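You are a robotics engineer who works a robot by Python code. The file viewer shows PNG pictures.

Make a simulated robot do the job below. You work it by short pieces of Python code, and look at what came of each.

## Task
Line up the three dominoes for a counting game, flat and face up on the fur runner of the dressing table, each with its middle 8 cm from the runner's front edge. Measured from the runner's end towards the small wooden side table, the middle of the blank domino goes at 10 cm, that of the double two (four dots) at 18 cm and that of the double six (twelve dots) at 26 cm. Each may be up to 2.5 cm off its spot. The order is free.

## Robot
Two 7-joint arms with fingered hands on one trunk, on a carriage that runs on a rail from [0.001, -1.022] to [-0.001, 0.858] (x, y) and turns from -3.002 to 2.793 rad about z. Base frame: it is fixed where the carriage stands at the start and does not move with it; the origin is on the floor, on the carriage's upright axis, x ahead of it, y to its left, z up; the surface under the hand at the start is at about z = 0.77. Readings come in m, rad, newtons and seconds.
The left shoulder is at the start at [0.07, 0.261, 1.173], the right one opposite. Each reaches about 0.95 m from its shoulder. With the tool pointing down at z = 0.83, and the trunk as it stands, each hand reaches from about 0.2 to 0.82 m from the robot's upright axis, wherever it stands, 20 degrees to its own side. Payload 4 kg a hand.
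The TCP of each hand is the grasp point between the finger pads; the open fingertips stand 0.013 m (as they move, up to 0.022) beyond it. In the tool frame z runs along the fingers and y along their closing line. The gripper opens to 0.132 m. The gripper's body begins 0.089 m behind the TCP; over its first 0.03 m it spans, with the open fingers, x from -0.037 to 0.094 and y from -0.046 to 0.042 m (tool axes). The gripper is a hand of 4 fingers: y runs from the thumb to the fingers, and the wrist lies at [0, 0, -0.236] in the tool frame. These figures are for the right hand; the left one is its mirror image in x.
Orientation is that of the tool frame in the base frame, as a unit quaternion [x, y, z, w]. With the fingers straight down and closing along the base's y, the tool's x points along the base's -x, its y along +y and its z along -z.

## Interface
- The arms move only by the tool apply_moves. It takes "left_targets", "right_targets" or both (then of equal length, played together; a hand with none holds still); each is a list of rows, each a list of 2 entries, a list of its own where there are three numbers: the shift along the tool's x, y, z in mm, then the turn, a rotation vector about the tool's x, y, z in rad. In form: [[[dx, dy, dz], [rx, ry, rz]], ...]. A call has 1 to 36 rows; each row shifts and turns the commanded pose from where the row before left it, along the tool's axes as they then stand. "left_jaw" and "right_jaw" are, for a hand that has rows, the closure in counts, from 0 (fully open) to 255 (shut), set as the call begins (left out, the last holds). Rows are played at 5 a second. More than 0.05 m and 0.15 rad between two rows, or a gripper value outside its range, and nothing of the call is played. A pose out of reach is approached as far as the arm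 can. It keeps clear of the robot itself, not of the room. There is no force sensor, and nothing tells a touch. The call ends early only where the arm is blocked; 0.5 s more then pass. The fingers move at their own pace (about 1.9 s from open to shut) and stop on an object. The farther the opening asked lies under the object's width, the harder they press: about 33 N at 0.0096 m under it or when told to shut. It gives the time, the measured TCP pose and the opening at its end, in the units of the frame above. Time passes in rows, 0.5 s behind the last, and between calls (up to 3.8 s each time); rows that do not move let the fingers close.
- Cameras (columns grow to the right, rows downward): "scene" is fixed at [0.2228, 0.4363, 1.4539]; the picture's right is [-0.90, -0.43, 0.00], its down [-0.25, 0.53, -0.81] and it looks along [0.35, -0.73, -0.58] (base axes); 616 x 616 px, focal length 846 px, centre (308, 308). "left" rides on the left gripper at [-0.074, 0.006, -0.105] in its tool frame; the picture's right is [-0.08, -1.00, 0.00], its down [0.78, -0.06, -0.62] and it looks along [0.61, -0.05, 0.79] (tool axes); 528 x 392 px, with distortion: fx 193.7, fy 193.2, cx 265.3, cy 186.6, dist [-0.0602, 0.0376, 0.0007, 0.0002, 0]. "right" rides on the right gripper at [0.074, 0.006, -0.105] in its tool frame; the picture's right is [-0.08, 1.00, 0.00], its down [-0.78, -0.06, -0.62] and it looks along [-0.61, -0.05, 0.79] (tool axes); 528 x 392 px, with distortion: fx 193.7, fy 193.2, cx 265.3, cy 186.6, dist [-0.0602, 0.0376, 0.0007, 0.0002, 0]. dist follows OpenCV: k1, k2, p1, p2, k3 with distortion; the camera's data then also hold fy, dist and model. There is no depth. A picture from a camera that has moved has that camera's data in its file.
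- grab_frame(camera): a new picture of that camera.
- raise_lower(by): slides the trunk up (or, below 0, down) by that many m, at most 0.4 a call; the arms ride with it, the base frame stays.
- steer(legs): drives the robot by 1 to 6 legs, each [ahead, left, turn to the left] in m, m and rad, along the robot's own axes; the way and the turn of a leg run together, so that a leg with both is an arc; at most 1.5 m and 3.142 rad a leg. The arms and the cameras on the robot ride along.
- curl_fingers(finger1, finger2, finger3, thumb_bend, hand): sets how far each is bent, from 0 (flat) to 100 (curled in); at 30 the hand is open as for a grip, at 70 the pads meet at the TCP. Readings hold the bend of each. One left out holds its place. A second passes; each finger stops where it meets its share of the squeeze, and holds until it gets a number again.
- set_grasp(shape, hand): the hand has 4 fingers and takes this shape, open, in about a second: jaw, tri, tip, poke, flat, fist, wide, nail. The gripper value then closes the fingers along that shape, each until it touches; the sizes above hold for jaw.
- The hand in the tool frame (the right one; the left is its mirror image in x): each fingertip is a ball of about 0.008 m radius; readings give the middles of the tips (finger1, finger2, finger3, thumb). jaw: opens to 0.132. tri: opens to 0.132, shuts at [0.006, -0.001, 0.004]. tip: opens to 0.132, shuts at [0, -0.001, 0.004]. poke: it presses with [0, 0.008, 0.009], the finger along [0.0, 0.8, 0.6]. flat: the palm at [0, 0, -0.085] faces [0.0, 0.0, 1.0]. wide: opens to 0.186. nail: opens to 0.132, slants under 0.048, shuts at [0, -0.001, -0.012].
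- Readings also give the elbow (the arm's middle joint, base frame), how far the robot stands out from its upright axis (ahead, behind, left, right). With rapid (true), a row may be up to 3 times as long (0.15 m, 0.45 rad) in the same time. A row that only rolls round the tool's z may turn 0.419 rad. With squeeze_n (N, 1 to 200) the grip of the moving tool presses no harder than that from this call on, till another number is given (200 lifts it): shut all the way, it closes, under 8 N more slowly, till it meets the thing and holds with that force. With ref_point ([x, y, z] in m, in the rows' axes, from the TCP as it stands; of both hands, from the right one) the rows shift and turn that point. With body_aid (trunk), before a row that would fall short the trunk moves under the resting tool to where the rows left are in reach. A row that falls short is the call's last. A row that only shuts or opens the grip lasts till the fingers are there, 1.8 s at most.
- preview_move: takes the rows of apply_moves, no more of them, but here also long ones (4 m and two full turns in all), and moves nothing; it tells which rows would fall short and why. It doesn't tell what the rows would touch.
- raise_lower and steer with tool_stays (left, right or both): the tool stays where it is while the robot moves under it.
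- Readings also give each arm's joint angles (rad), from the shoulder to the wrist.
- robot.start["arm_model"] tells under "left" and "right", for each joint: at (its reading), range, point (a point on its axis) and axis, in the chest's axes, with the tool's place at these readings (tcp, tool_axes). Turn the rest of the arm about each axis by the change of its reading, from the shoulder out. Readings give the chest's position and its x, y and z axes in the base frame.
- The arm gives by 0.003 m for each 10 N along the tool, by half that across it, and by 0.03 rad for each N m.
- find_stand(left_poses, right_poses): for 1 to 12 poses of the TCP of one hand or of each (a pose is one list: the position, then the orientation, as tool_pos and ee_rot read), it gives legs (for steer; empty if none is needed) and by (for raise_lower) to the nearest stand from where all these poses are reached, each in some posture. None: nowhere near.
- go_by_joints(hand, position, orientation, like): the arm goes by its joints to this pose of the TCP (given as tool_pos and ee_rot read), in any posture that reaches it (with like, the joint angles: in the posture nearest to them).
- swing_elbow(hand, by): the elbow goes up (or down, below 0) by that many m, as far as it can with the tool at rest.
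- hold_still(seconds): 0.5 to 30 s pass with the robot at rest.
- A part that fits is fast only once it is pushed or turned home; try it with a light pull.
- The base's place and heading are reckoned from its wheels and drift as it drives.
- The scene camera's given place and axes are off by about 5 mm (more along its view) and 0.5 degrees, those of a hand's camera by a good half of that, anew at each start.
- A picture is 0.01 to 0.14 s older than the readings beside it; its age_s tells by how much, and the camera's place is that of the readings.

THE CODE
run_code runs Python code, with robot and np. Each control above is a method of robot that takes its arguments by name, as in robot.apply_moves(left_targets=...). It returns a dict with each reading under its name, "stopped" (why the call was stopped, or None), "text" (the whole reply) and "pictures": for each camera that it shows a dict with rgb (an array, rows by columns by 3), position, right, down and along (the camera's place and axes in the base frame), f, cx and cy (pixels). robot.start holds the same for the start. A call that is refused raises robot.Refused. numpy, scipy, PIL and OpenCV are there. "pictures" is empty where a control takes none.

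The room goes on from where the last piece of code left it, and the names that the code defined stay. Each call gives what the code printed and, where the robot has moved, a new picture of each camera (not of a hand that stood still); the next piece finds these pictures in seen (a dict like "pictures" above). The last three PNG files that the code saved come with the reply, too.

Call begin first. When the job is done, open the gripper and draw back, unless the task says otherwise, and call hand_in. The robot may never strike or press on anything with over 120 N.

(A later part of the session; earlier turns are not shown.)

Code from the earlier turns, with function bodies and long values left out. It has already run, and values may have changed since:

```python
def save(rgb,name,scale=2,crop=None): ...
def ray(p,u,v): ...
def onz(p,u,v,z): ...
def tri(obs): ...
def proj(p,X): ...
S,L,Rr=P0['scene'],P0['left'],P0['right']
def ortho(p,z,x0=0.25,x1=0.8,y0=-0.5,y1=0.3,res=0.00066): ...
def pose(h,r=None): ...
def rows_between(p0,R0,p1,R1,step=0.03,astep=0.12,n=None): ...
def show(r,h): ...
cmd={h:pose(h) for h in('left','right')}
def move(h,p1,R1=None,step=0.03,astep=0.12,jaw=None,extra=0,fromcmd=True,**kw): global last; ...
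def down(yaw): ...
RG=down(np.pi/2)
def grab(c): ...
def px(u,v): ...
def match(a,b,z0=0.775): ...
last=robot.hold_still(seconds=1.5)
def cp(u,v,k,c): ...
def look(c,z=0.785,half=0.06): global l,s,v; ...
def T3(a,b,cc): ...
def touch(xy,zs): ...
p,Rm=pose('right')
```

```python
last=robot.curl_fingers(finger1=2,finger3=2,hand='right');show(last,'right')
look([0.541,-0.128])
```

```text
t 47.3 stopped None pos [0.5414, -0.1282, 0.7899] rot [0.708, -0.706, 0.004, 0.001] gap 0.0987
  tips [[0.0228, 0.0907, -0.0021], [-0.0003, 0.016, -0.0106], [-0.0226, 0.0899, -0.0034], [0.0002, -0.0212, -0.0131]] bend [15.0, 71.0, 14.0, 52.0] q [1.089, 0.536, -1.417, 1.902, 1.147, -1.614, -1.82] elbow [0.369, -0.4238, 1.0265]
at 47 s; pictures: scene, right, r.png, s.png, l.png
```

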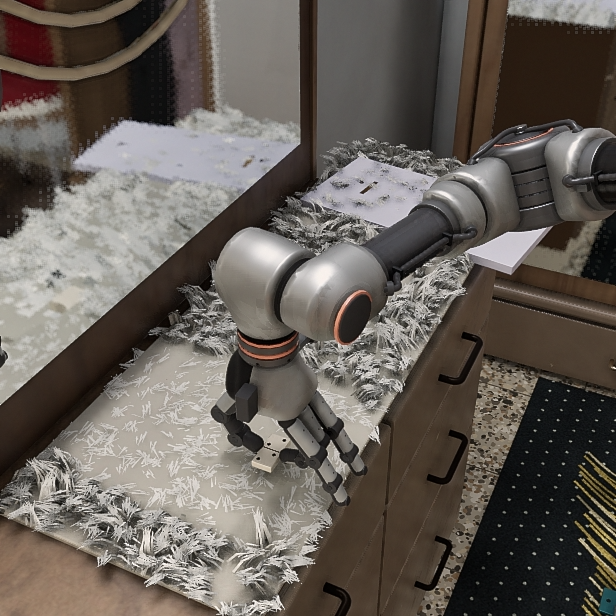

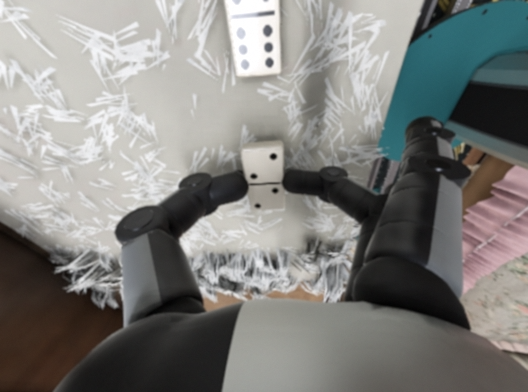

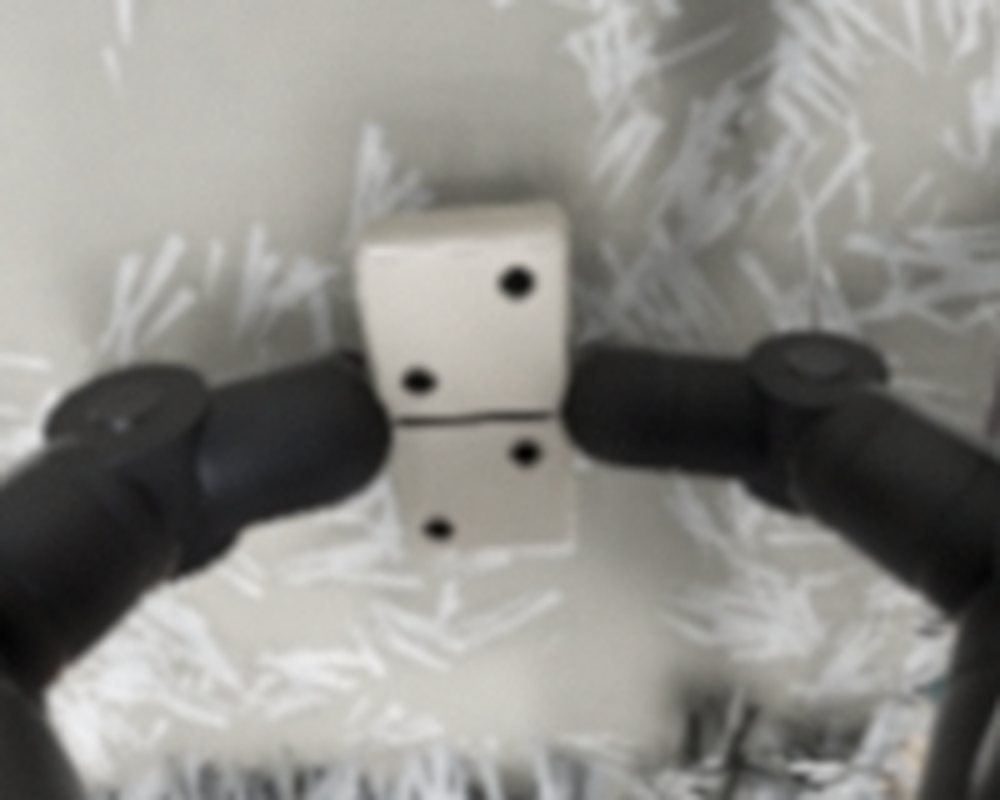

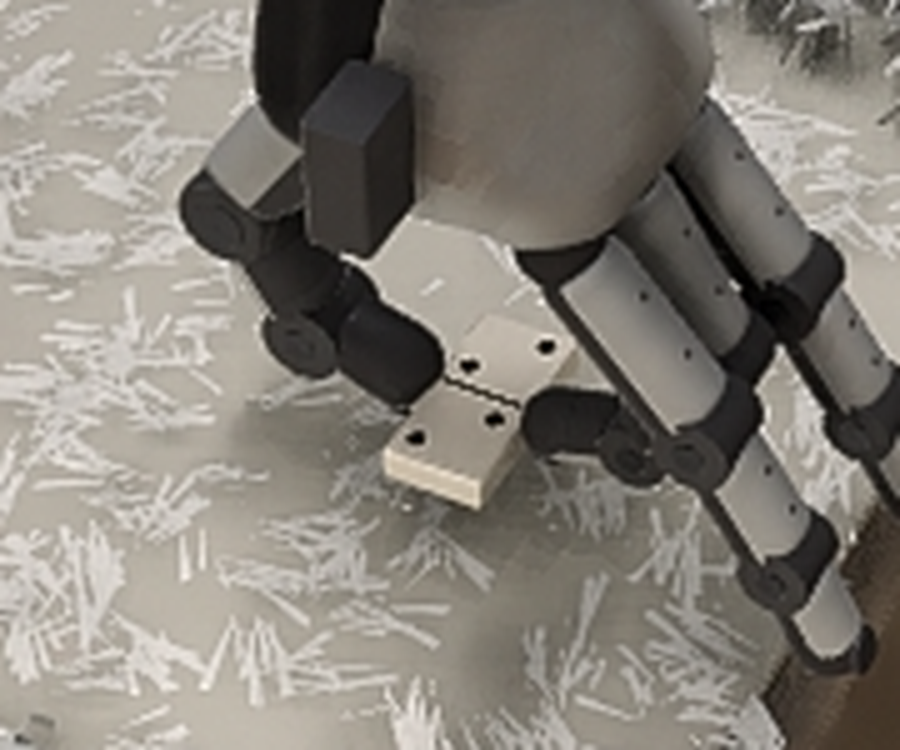

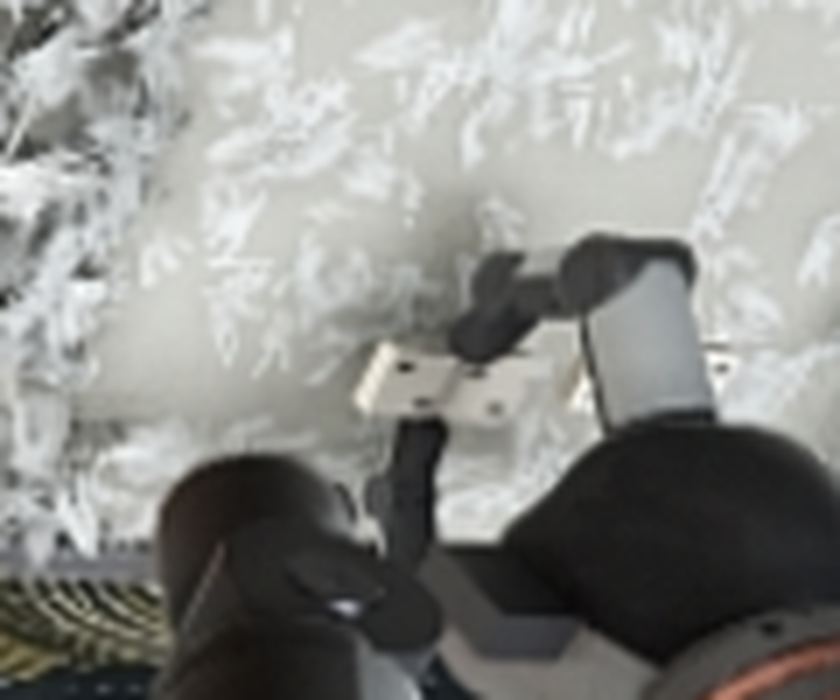

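```python
last=robot.hold_still(seconds=1.5);show(last,'right')
move('right',[0.540,-0.128,0.778],step=0.005,extra=1)
move('right',[0.540,-0.128,0.774],step=0.002,extra=1)
look([0.541,-0.128])
```

```text
t 48.8 stopped None pos [0.5414, -0.1281, 0.7899] rot [0.708, -0.706, 0.004, 0.001] gap 0.0987
  tips [[0.0228, 0.0907, -0.0021], [-0.0003, 0.016, -0.0106], [-0.0233, 0.091, -0.002], [0.0002, -0.0212, -0.0131]] bend [15.0, 71.0, 14.0, 52.0] q [1.089, 0.536, -1.417, 1.902, 1.147, -1.614, -1.82] elbow [0.369, -0.4238, 1.0265]
t 49.7 stopped None pos [0.5411, -0.1288, 0.7765] rot [0.708, -0.706, 0.004, 0.001] gap 0.0988
  tips [[0.0228, 0.0907, -0.0021], [-0.0003, 0.016, -0.0106], [-0.0233, 0.091, -0.002], [0.0002, -0.0212, -0.0131]] bend [15.0, 71.0, 14.0, 52.0] q [1.073, 0.534, -1.429, 1.887, 1.127, -1.595, -1.829] elbow [0.3686, -0.4236, 1.0215]
t 50.6 stopped None pos [0.5398, -0.1292, 0.7746] rot [0.708, -0.706, 0.004, 0.001] gap 0.0988
  tips [[0.0228, 0.0907, -0.0021], [-0.0003, 0.016, -0.0106], [-0.0233, 0.091, -0.002], [0.0002, -0.0212, -0.0131]] bend [15.0, 71.0, 14.0, 52.0] q [1.066, 0.534, -1.433, 1.885, 1.119, -1.588, -1.827] elbow [0.3677, -0.4231, 1.0201]
at 51 s; pictures: scene, right, r.png, s.png, l.png
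```

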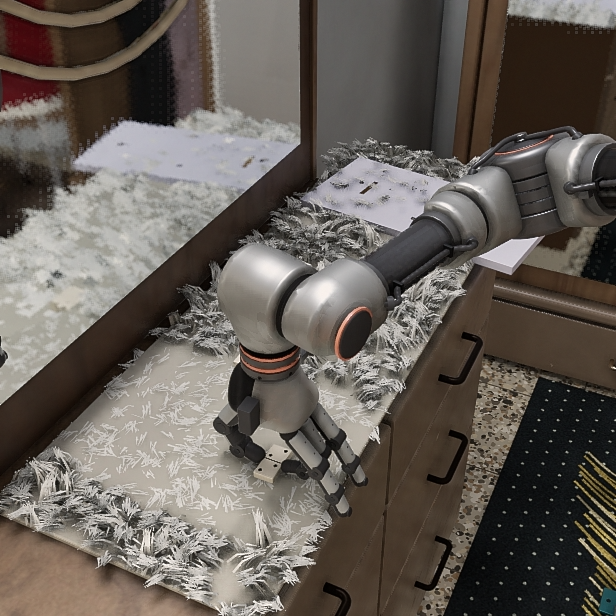

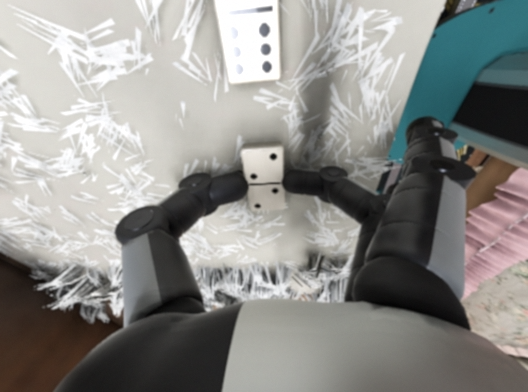

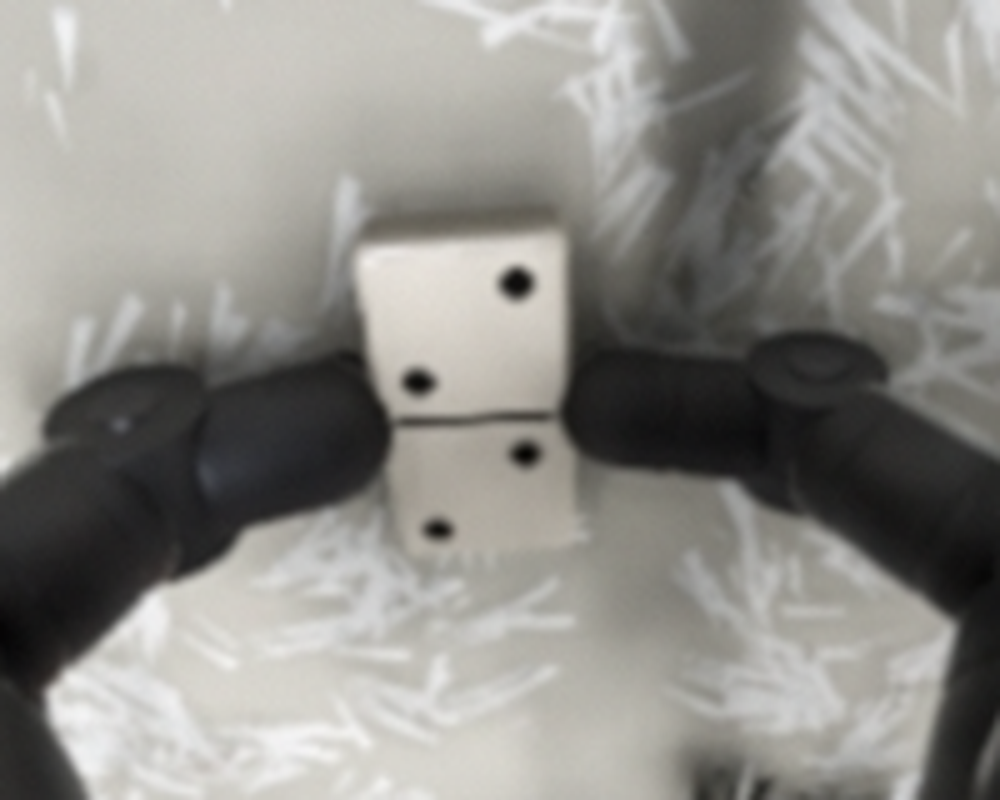

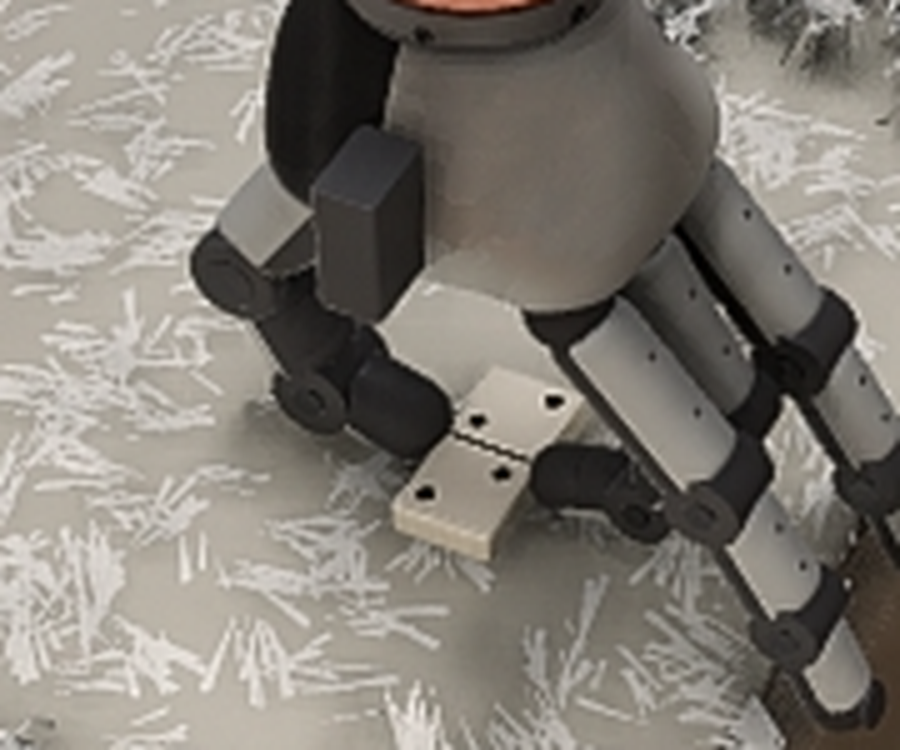

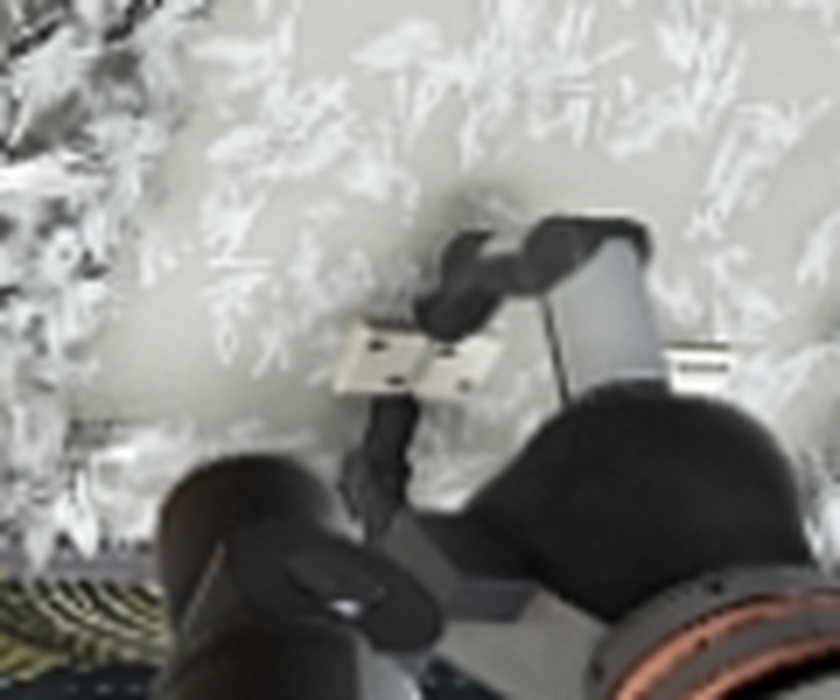

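```python
move('right',cmd['right'][0],jaw=185,extra=5)
print(last['right_shape'])
tp=np.array(last['right_fingertips'])
if tp[1,1]-tp[3,1]>0.048:
    move('right',[0.540,-0.128,0.798],step=0.008)
    move('right',[0.540,-0.128,0.84],step=0.02,extra=1)
look([0.541,-0.128])
```

```text
t 53.3 stopped None pos [0.5408, -0.1282, 0.7738] rot [0.708, -0.706, 0.004, 0.001] gap 0.0375
  tips [[0.023, 0.1026, -0.0126], [0.0003, 0.0266, -0.011], [-0.0231, 0.0994, -0.009], [0.0006, -0.0278, -0.0116]] bend [0.0, 63.0, 4.0, 46.0] q [1.068, 0.531, -1.433, 1.881, 1.121, -1.588, -1.829] elbow [0.3664, -0.4228, 1.0199]
nail
t 54.6 stopped None pos [0.5405, -0.1282, 0.7975] rot [0.708, -0.706, 0.004, 0.001] gap 0.0363
  tips [[0.023, 0.1026, -0.0126], [0.0001, 0.0262, -0.0119], [-0.0231, 0.1018, -0.0122], [0.0006, -0.0278, -0.0116]] bend [0.0, 63.0, 2.0, 47.0] q [1.096, 0.539, -1.41, 1.916, 1.155, -1.625, -1.813] elbow [0.3711, -0.427, 1.0305]
t 55.6 stopped None pos [0.5395, -0.1297, 0.8388] rot [0.708, -0.706, 0.004, 0.001] gap 0.0363
  tips [[0.023, 0.1026, -0.0126], [0.0001, 0.0262, -0.0119], [-0.023, 0.103, -0.013], [0.0006, -0.0278, -0.0116]] bend [0.0, 63.0, 1.0, 47.0] q [1.152, 0.55, -1.363, 1.963, 1.23, -1.691, -1.789] elbow [0.3784, -0.4289, 1.0485]
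at 56 s; pictures: scene, right, r.png, s.png, l.png
```

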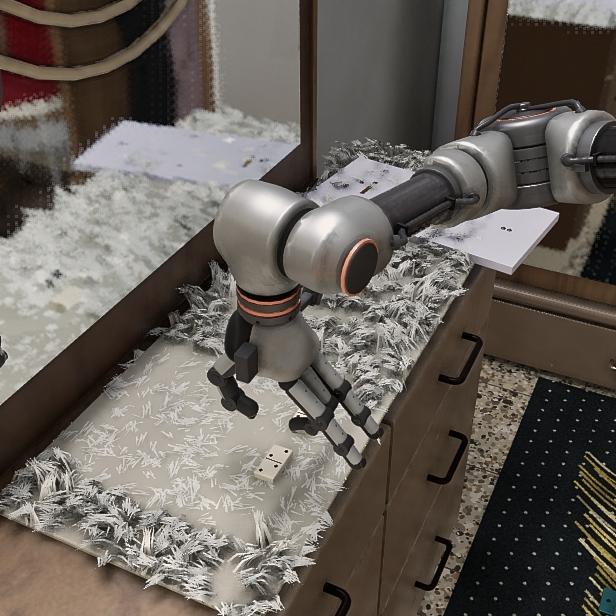

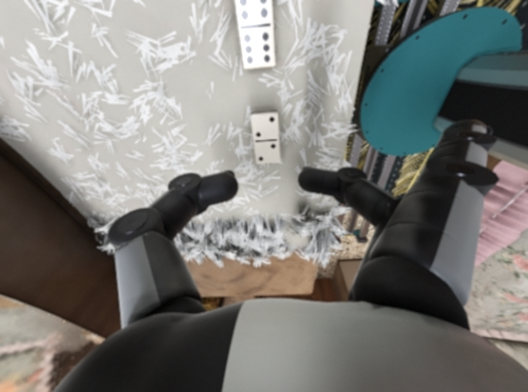

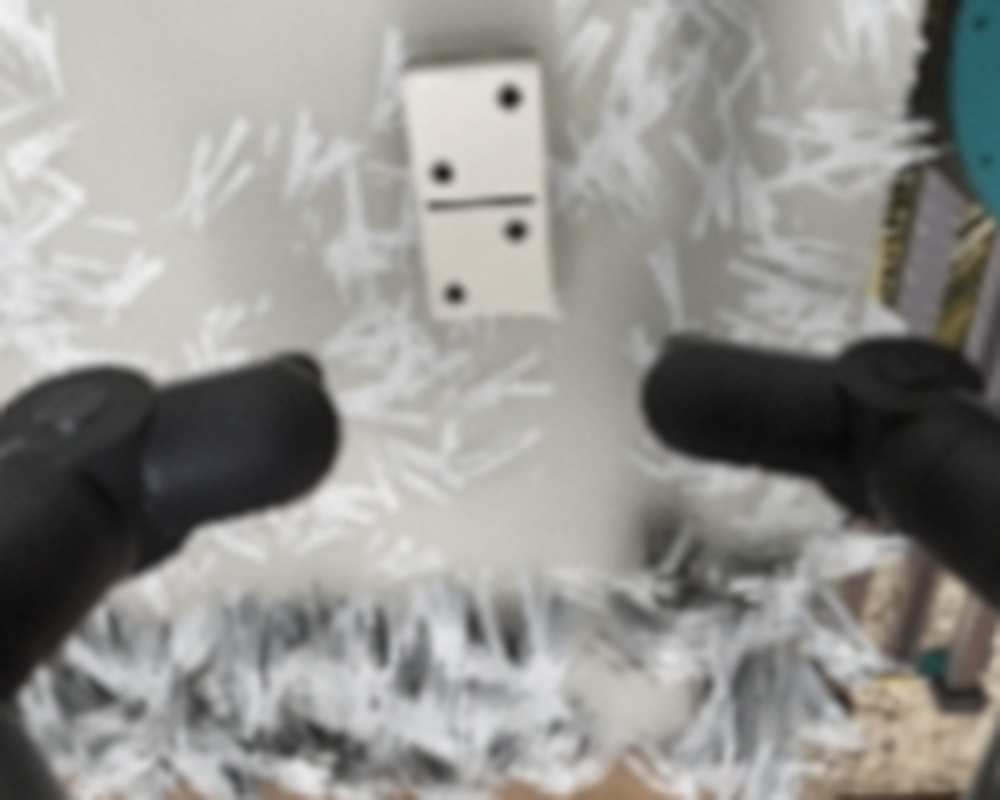

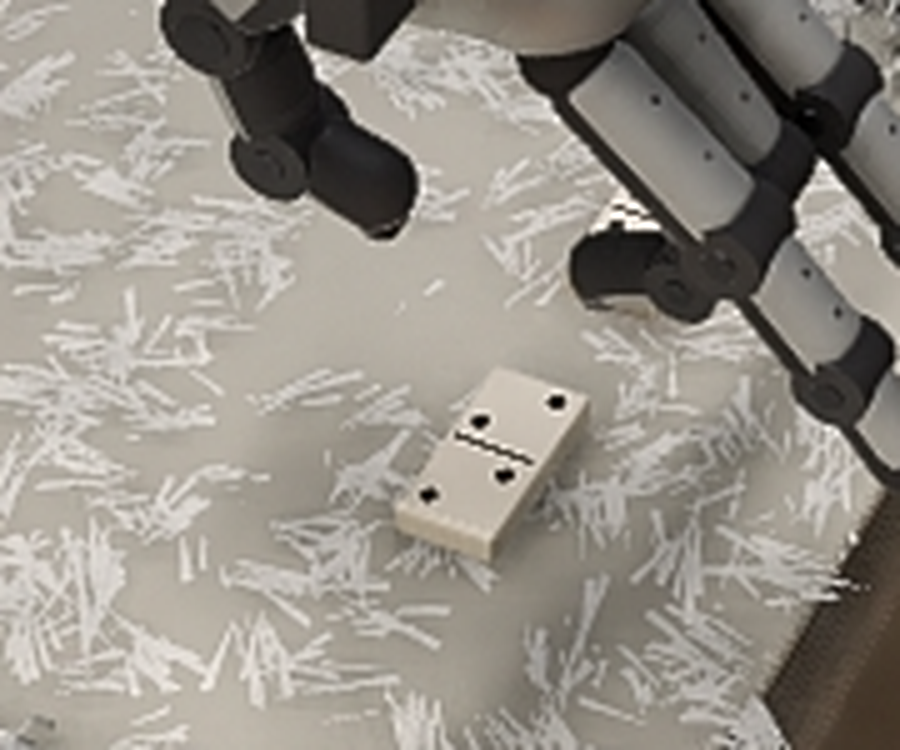

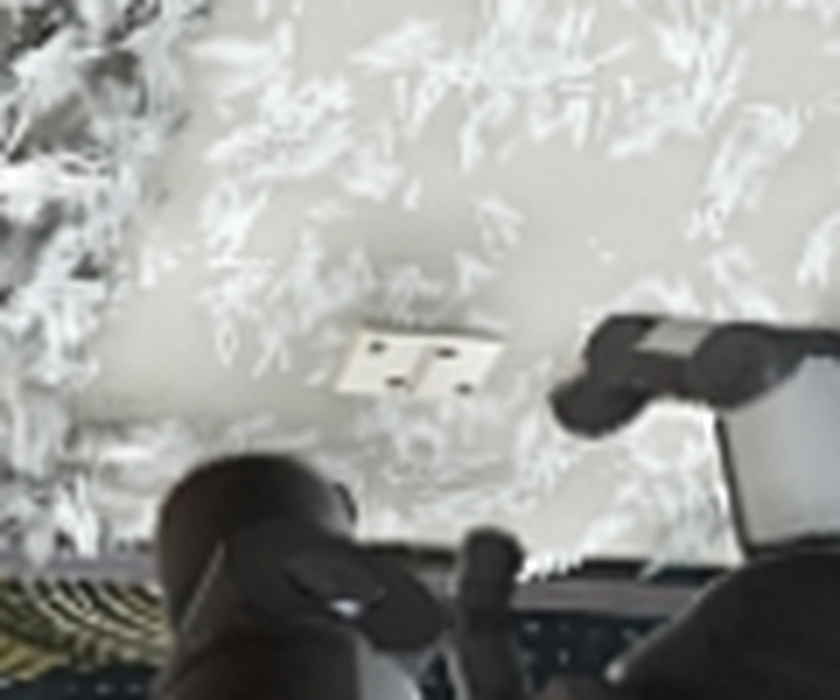

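```python
off=np.array([0.663,-0.060,0.785])-onz(S,144,466,0.785);print(off)
b=onz(S,251,353,0.785)+off;print(b)
move('right',[0.652,-0.282,0.84],RG,step=0.025)
move('right',[0.652,-0.282,0.80],RG,step=0.01,extra=3)
look([0.65,-0.285])
```

```text
[0.0074 0.0059 0.    ]
[ 0.6515 -0.2797  0.785 ]
t 57.6 stopped None pos [0.6524, -0.2821, 0.8396] rot [0.709, -0.705, 0.001, 0.003] gap 0.0363
  tips [[0.023, 0.1026, -0.0126], [0.0001, 0.0262, -0.0119], [-0.023, 0.103, -0.013], [0.0006, -0.0278, -0.0116]] bend [0.0, 63.0, 1.0, 47.0] q [1.21, 0.668, -1.309, 1.564, 1.286, -1.602, -2.293] elbow [0.3647, -0.4701, 1.0758]
t 59.1 stopped None pos [0.6527, -0.2814, 0.8005] rot [0.709, -0.705, 0.003, 0.002] gap 0.0363
  tips [[0.023, 0.1026, -0.0126], [0.0001, 0.0262, -0.0119], [-0.023, 0.103, -0.013], [0.0006, -0.0278, -0.0116]] bend [0.0, 63.0, 1.0, 47.0] q [1.155, 0.649, -1.332, 1.522, 1.239, -1.538, -2.307] elbow [0.3645, -0.461, 1.0584]
at 59 s; pictures: scene, right, r.png, s.png, l.png
```

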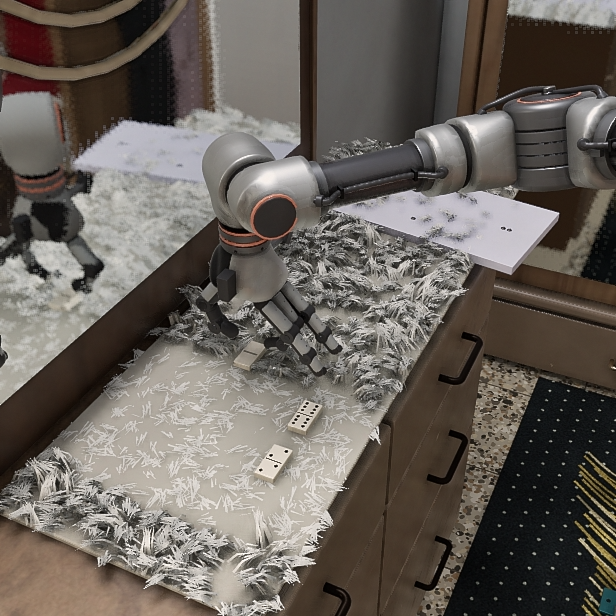

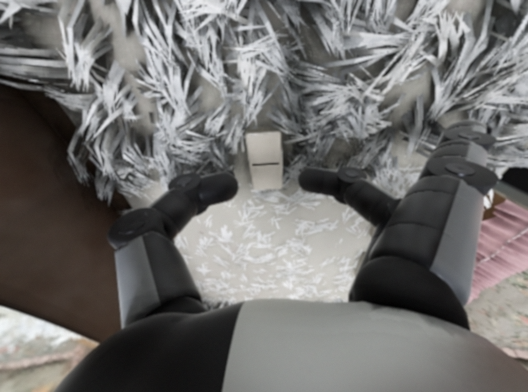

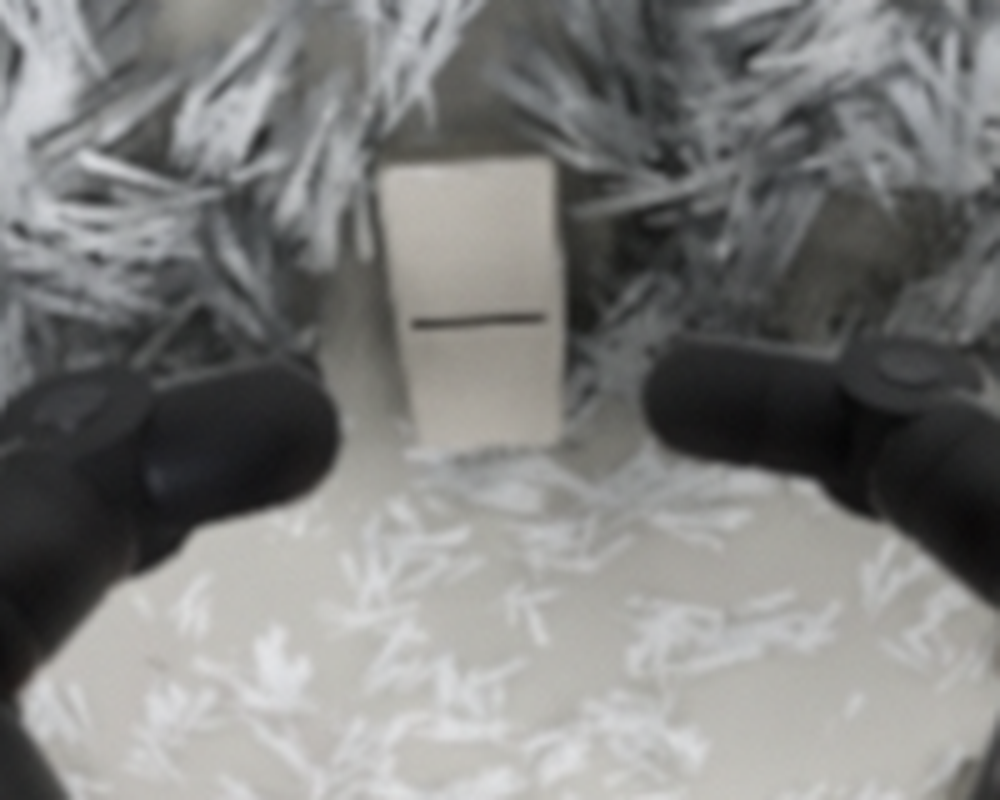

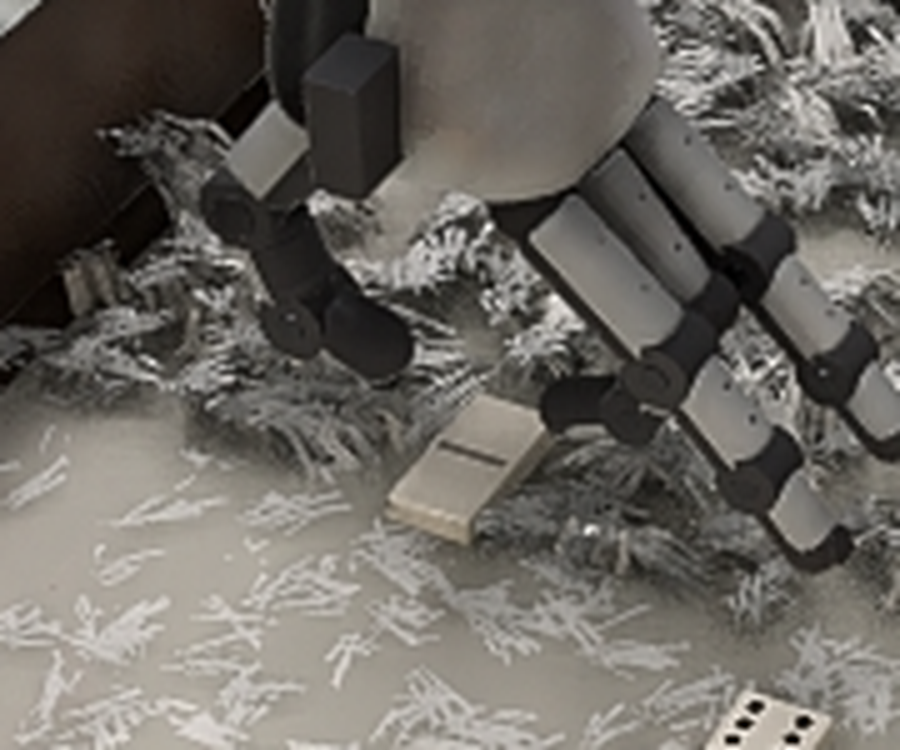

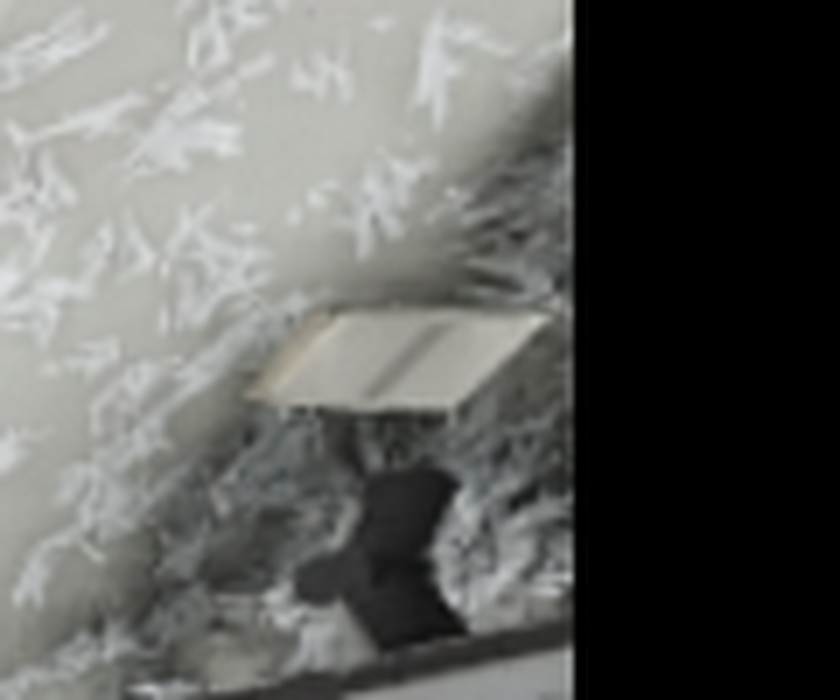

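```python
move('right',[0.6535,-0.281,0.782],step=0.005,extra=1)
touch([0.6535,-0.281],[0.778,0.776,0.7745,0.773])
look([0.65,-0.285])
```

```text
t 60.2 stopped None pos [0.6553, -0.2813, 0.7814] rot [0.709, -0.705, 0.003, 0.002] gap 0.0363
  tips [[0.023, 0.1026, -0.0126], [0.0001, 0.0262, -0.0119], [-0.023, 0.103, -0.013], [0.0006, -0.0278, -0.0116]] bend [0.0, 63.0, 1.0, 47.0] q [1.134, 0.632, -1.342, 1.482, 1.222, -1.508, -2.325] elbow [0.36, -0.4568, 1.0504]
t 60.7 stopped None pos [0.6564, -0.2808, 0.7766] rot [0.709, -0.705, 0.003, 0.002] gap 0.0363
  tips [[0.023, 0.1026, -0.0126], [0.0001, 0.0262, -0.0119], [-0.023, 0.103, -0.013], [0.0006, -0.0278, -0.0116]] bend [0.0, 63.0, 1.0, 47.0] q [1.129, 0.63, -1.344, 1.477, 1.218, -1.501, -2.328] elbow [0.3613, -0.4571, 1.0492]
   z 0.778 lag -0.0014 dtips 0.0
t 61.2 stopped None pos [0.6538, -0.2833, 0.7747] rot [0.709, -0.705, 0.003, 0.002] gap 0.0363
  tips [[0.023, 0.1026, -0.0126], [0.0001, 0.0262, -0.0119], [-0.023, 0.103, -0.013], [0.0006, -0.0278, -0.0116]] bend [0.0, 63.0, 1.0, 47.0] q [1.126, 0.632, -1.344, 1.478, 1.215, -1.497, -2.327] elbow [0.3622, -0.4547, 1.0478]
   z 0.776 lag -0.0013 dtips 0.0
t 61.7 stopped None pos [0.6532, -0.2805, 0.7746] rot [0.709, -0.705, 0.003, 0.002] gap 0.0364
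  tips [[0.023, 0.1026, -0.0126], [0.0001, 0.0262, -0.0119], [-0.023, 0.103, -0.013], [0.0006, -0.0278, -0.0116]] bend [0.0, 63.0, 1.0, 47.0] q [1.124, 0.63, -1.346, 1.48, 1.213, -1.497, -2.325] elbow [0.3605, -0.4562, 1.0483]
   z 0.7745 lag 0.0001 dtips 0.0
t 62.4 stopped None pos [0.6543, -0.2812, 0.7746] rot [0.709, -0.705, 0.003, 0.002] gap 0.0364
  tips [[0.023, 0.1026, -0.0126], [0.0001, 0.0262, -0.0119], [-0.023, 0.103, -0.013], [0.0006, -0.0278, -0.0116]] bend [0.0, 64.0, 1.0, 46.0] q [1.124, 0.63, -1.346, 1.478, 1.213, -1.496, -2.325] elbow [0.3605, -0.4562, 1.0483]
   z 0.773 lag 0.0016 dtips 0.0
at 62 s; pictures: scene, right, r.png, s.png, l.png
```

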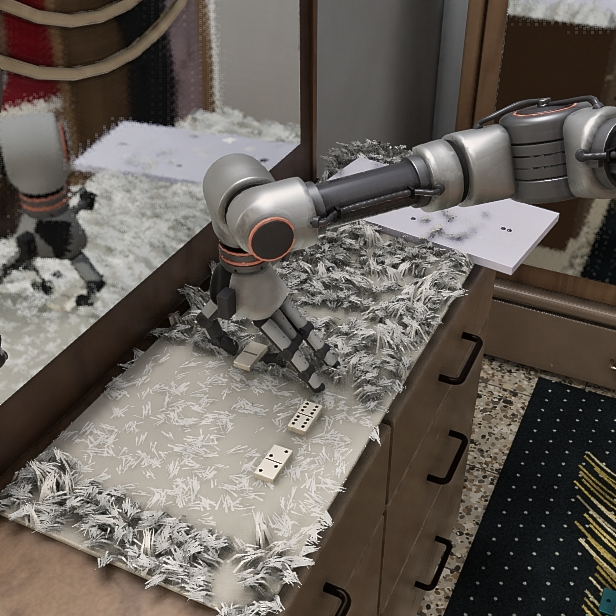

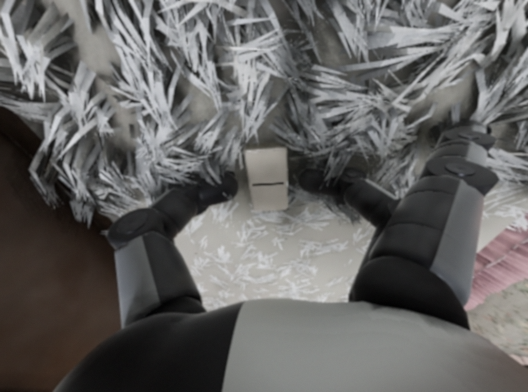

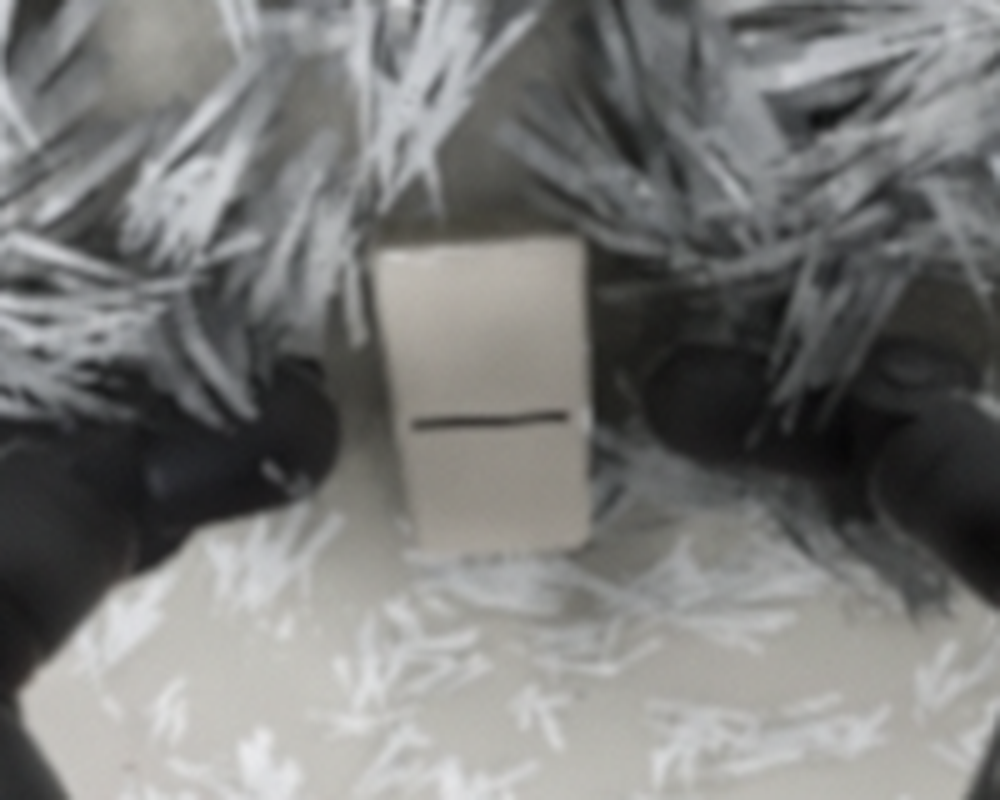

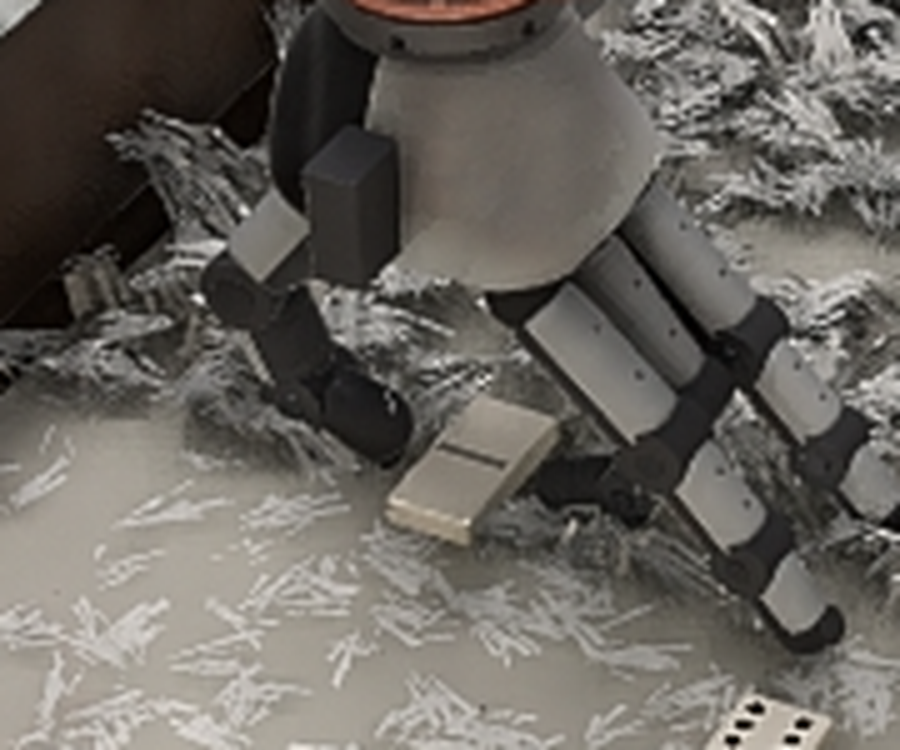

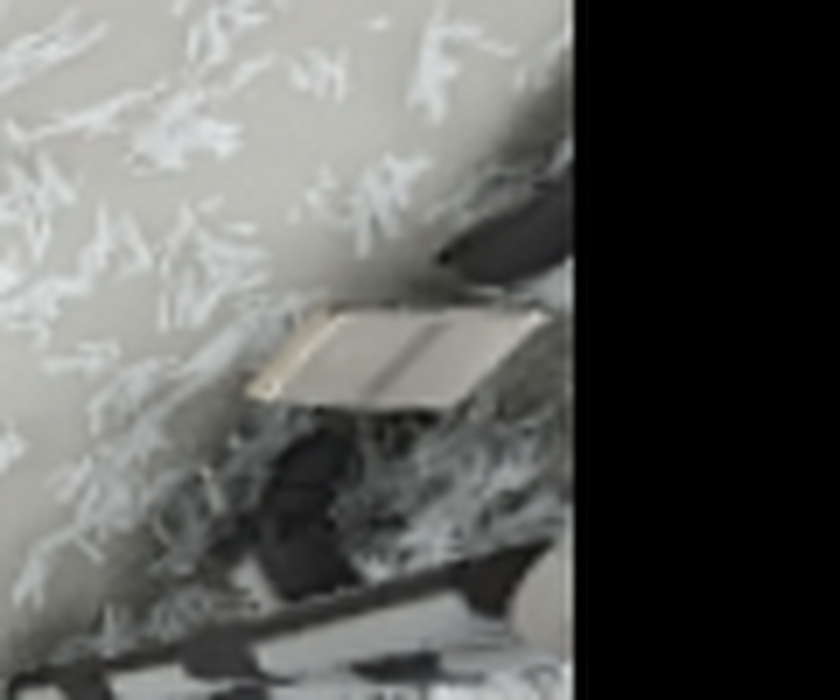

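```python
move('right',cmd['right'][0],jaw=255,squeeze_n=5,extra=6)
move('right',cmd['right'][0]+[0,0,0.048],step=0.008,extra=1)
look([0.65,-0.285],z=0.82)
```

```text
t 64.2 stopped None pos [0.6526, -0.2807, 0.7743] rot [0.709, -0.705, 0.0, 0.006] gap 0.0194
  tips [[0.023, 0.097, -0.0073], [-0.0001, 0.0159, -0.0106], [-0.023, 0.0984, -0.0085], [0.0004, -0.0224, -0.0124]] bend [5.0, 71.0, 5.0, 51.0] q [1.126, 0.627, -1.346, 1.471, 1.22, -1.503, -2.328] elbow [0.362, -0.4552, 1.0458]
t 66.0 stopped None pos [0.6541, -0.2807, 0.8206] rot [0.709, -0.705, 0.003, 0.002] gap 0.0192
  tips [[0.0227, 0.0814, 0.0006], [-0.0001, 0.0159, -0.0106], [-0.0231, 0.09, -0.0027], [0.0004, -0.0224, -0.0124]] bend [22.0, 71.0, 14.0, 51.0] q [1.178, 0.651, -1.312, 1.534, 1.255, -1.578, -2.304] elbow [0.3645, -0.4641, 1.0677]
at 66 s; pictures: scene, right, r.png, s.png, l.png
```

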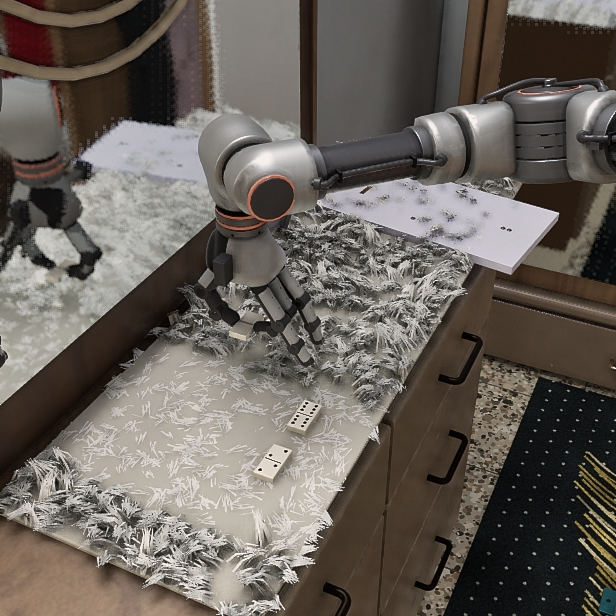

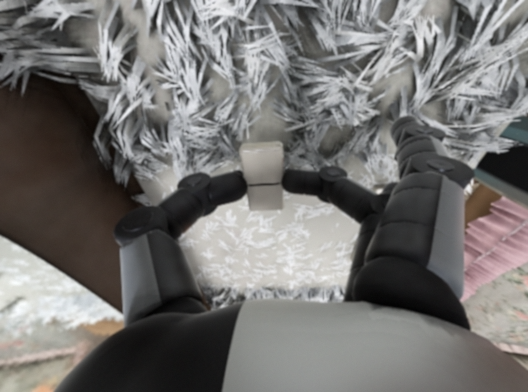

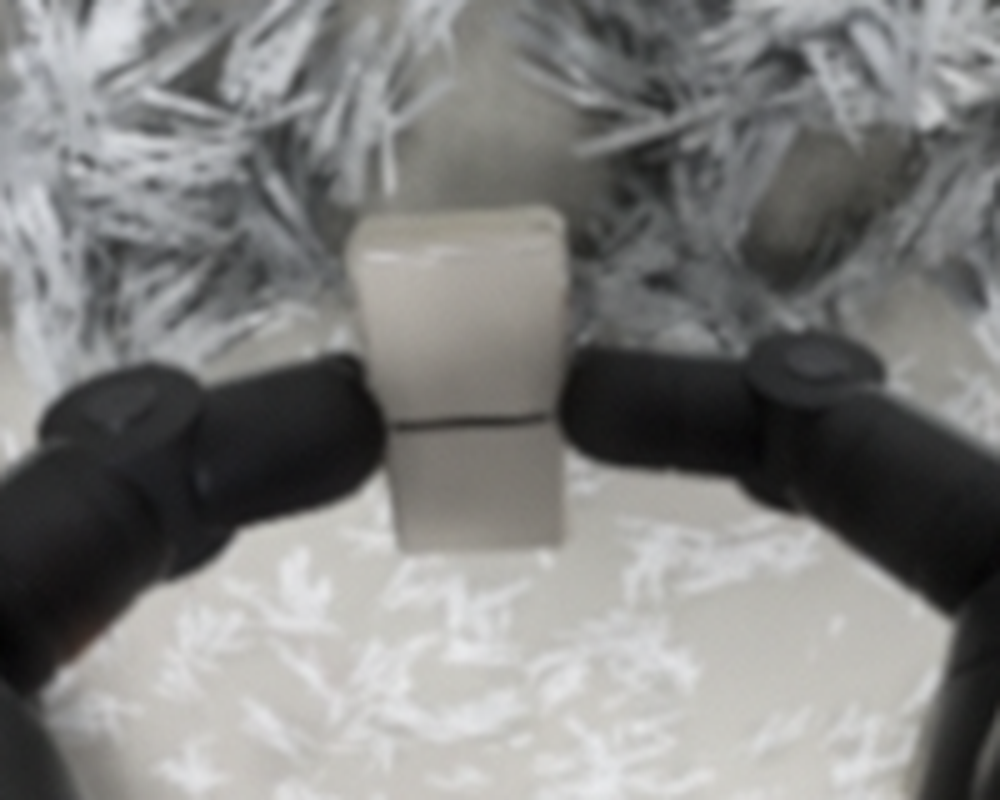

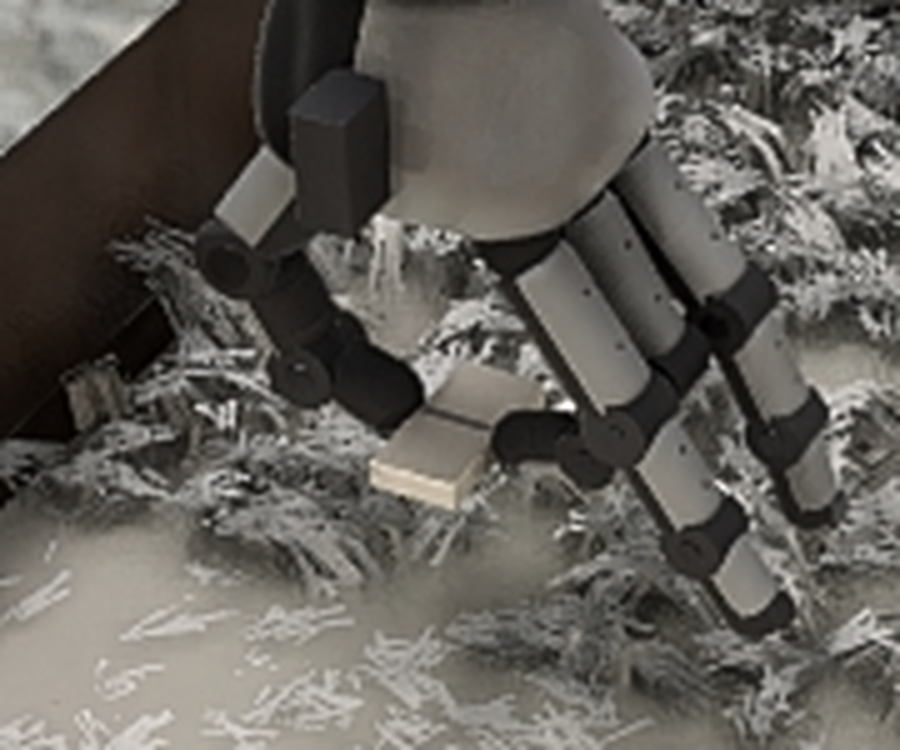

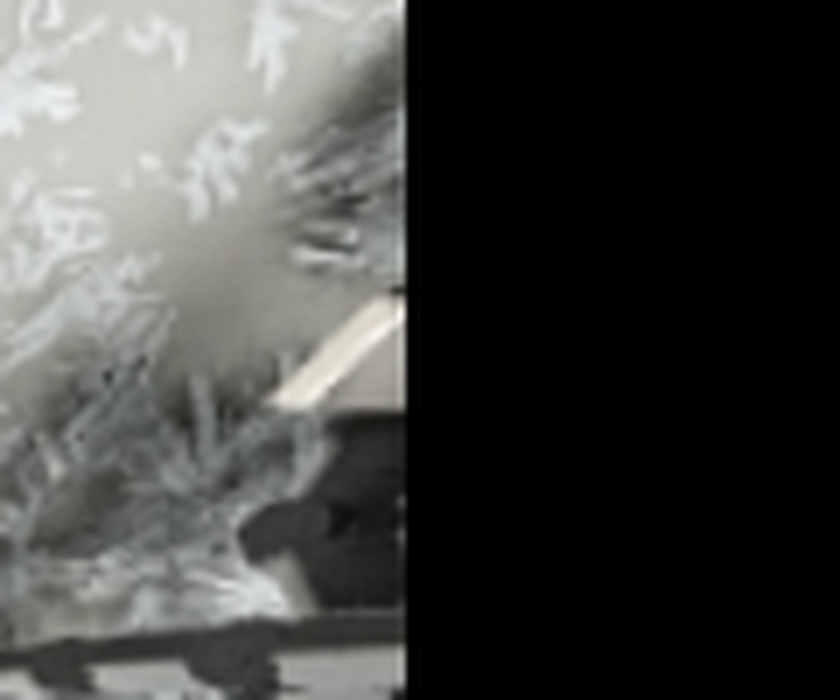

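```python
move('right',[0.540,-0.0485,0.821],RG,step=0.014,extra=1)
move('right',[0.540,-0.0485,0.792],RG,step=0.008,extra=1)
last=robot.curl_fingers(finger1=2,finger3=2,hand='right');show(last,'right')
p,Rm=pose('right')
for t in last['right_fingertips']: print(p+Rm.apply(t))
look([0.541,-0.0485])
```

```text
t 70.2 stopped None pos [0.5369, -0.0498, 0.819] rot [0.708, -0.706, 0.001, 0.001] gap 0.0192
  tips [[0.0227, 0.0814, 0.0006], [-0.0001, 0.0159, -0.0106], [-0.0231, 0.09, -0.0027], [0.0004, -0.0224, -0.0124]] bend [22.0, 71.0, 14.0, 51.0] q [1.112, 0.353, -1.377, 1.84, 1.161, -1.703, -1.728] elbow [0.397, -0.3611, 1.0252]
t 71.4 stopped None pos [0.5406, -0.0507, 0.7914] rot [0.708, -0.706, 0.0, 0.001] gap 0.0192
  tips [[0.0227, 0.0814, 0.0006], [-0.0001, 0.0159, -0.0106], [-0.0231, 0.09, -0.0027], [0.0004, -0.0224, -0.0124]] bend [22.0, 71.0, 14.0, 51.0] q [1.079, 0.349, -1.407, 1.801, 1.121, -1.658, -1.751] elbow [0.393, -0.3596, 1.015]
t 72.3 stopped None pos [0.5406, -0.0507, 0.7913] rot [0.708, -0.706, 0.0, 0.001] gap 0.1013
  tips [[0.0231, 0.0923, -0.0034], [-0.0001, 0.0159, -0.0106], [-0.0231, 0.09, -0.0027], [0.0004, -0.0224, -0.0124]] bend [13.0, 71.0, 14.0, 51.0] q [1.079, 0.349, -1.407, 1.803, 1.119, -1.658, -1.751] elbow [0.393, -0.3596, 1.015]
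[ 0.4484 -0.0741  0.7949]
[ 0.5247 -0.0506  0.8019]
[ 0.4505 -0.0279  0.7941]
[ 0.563  -0.051   0.8037]
at 72 s; pictures: scene, right, r.png, s.png, l.png
```

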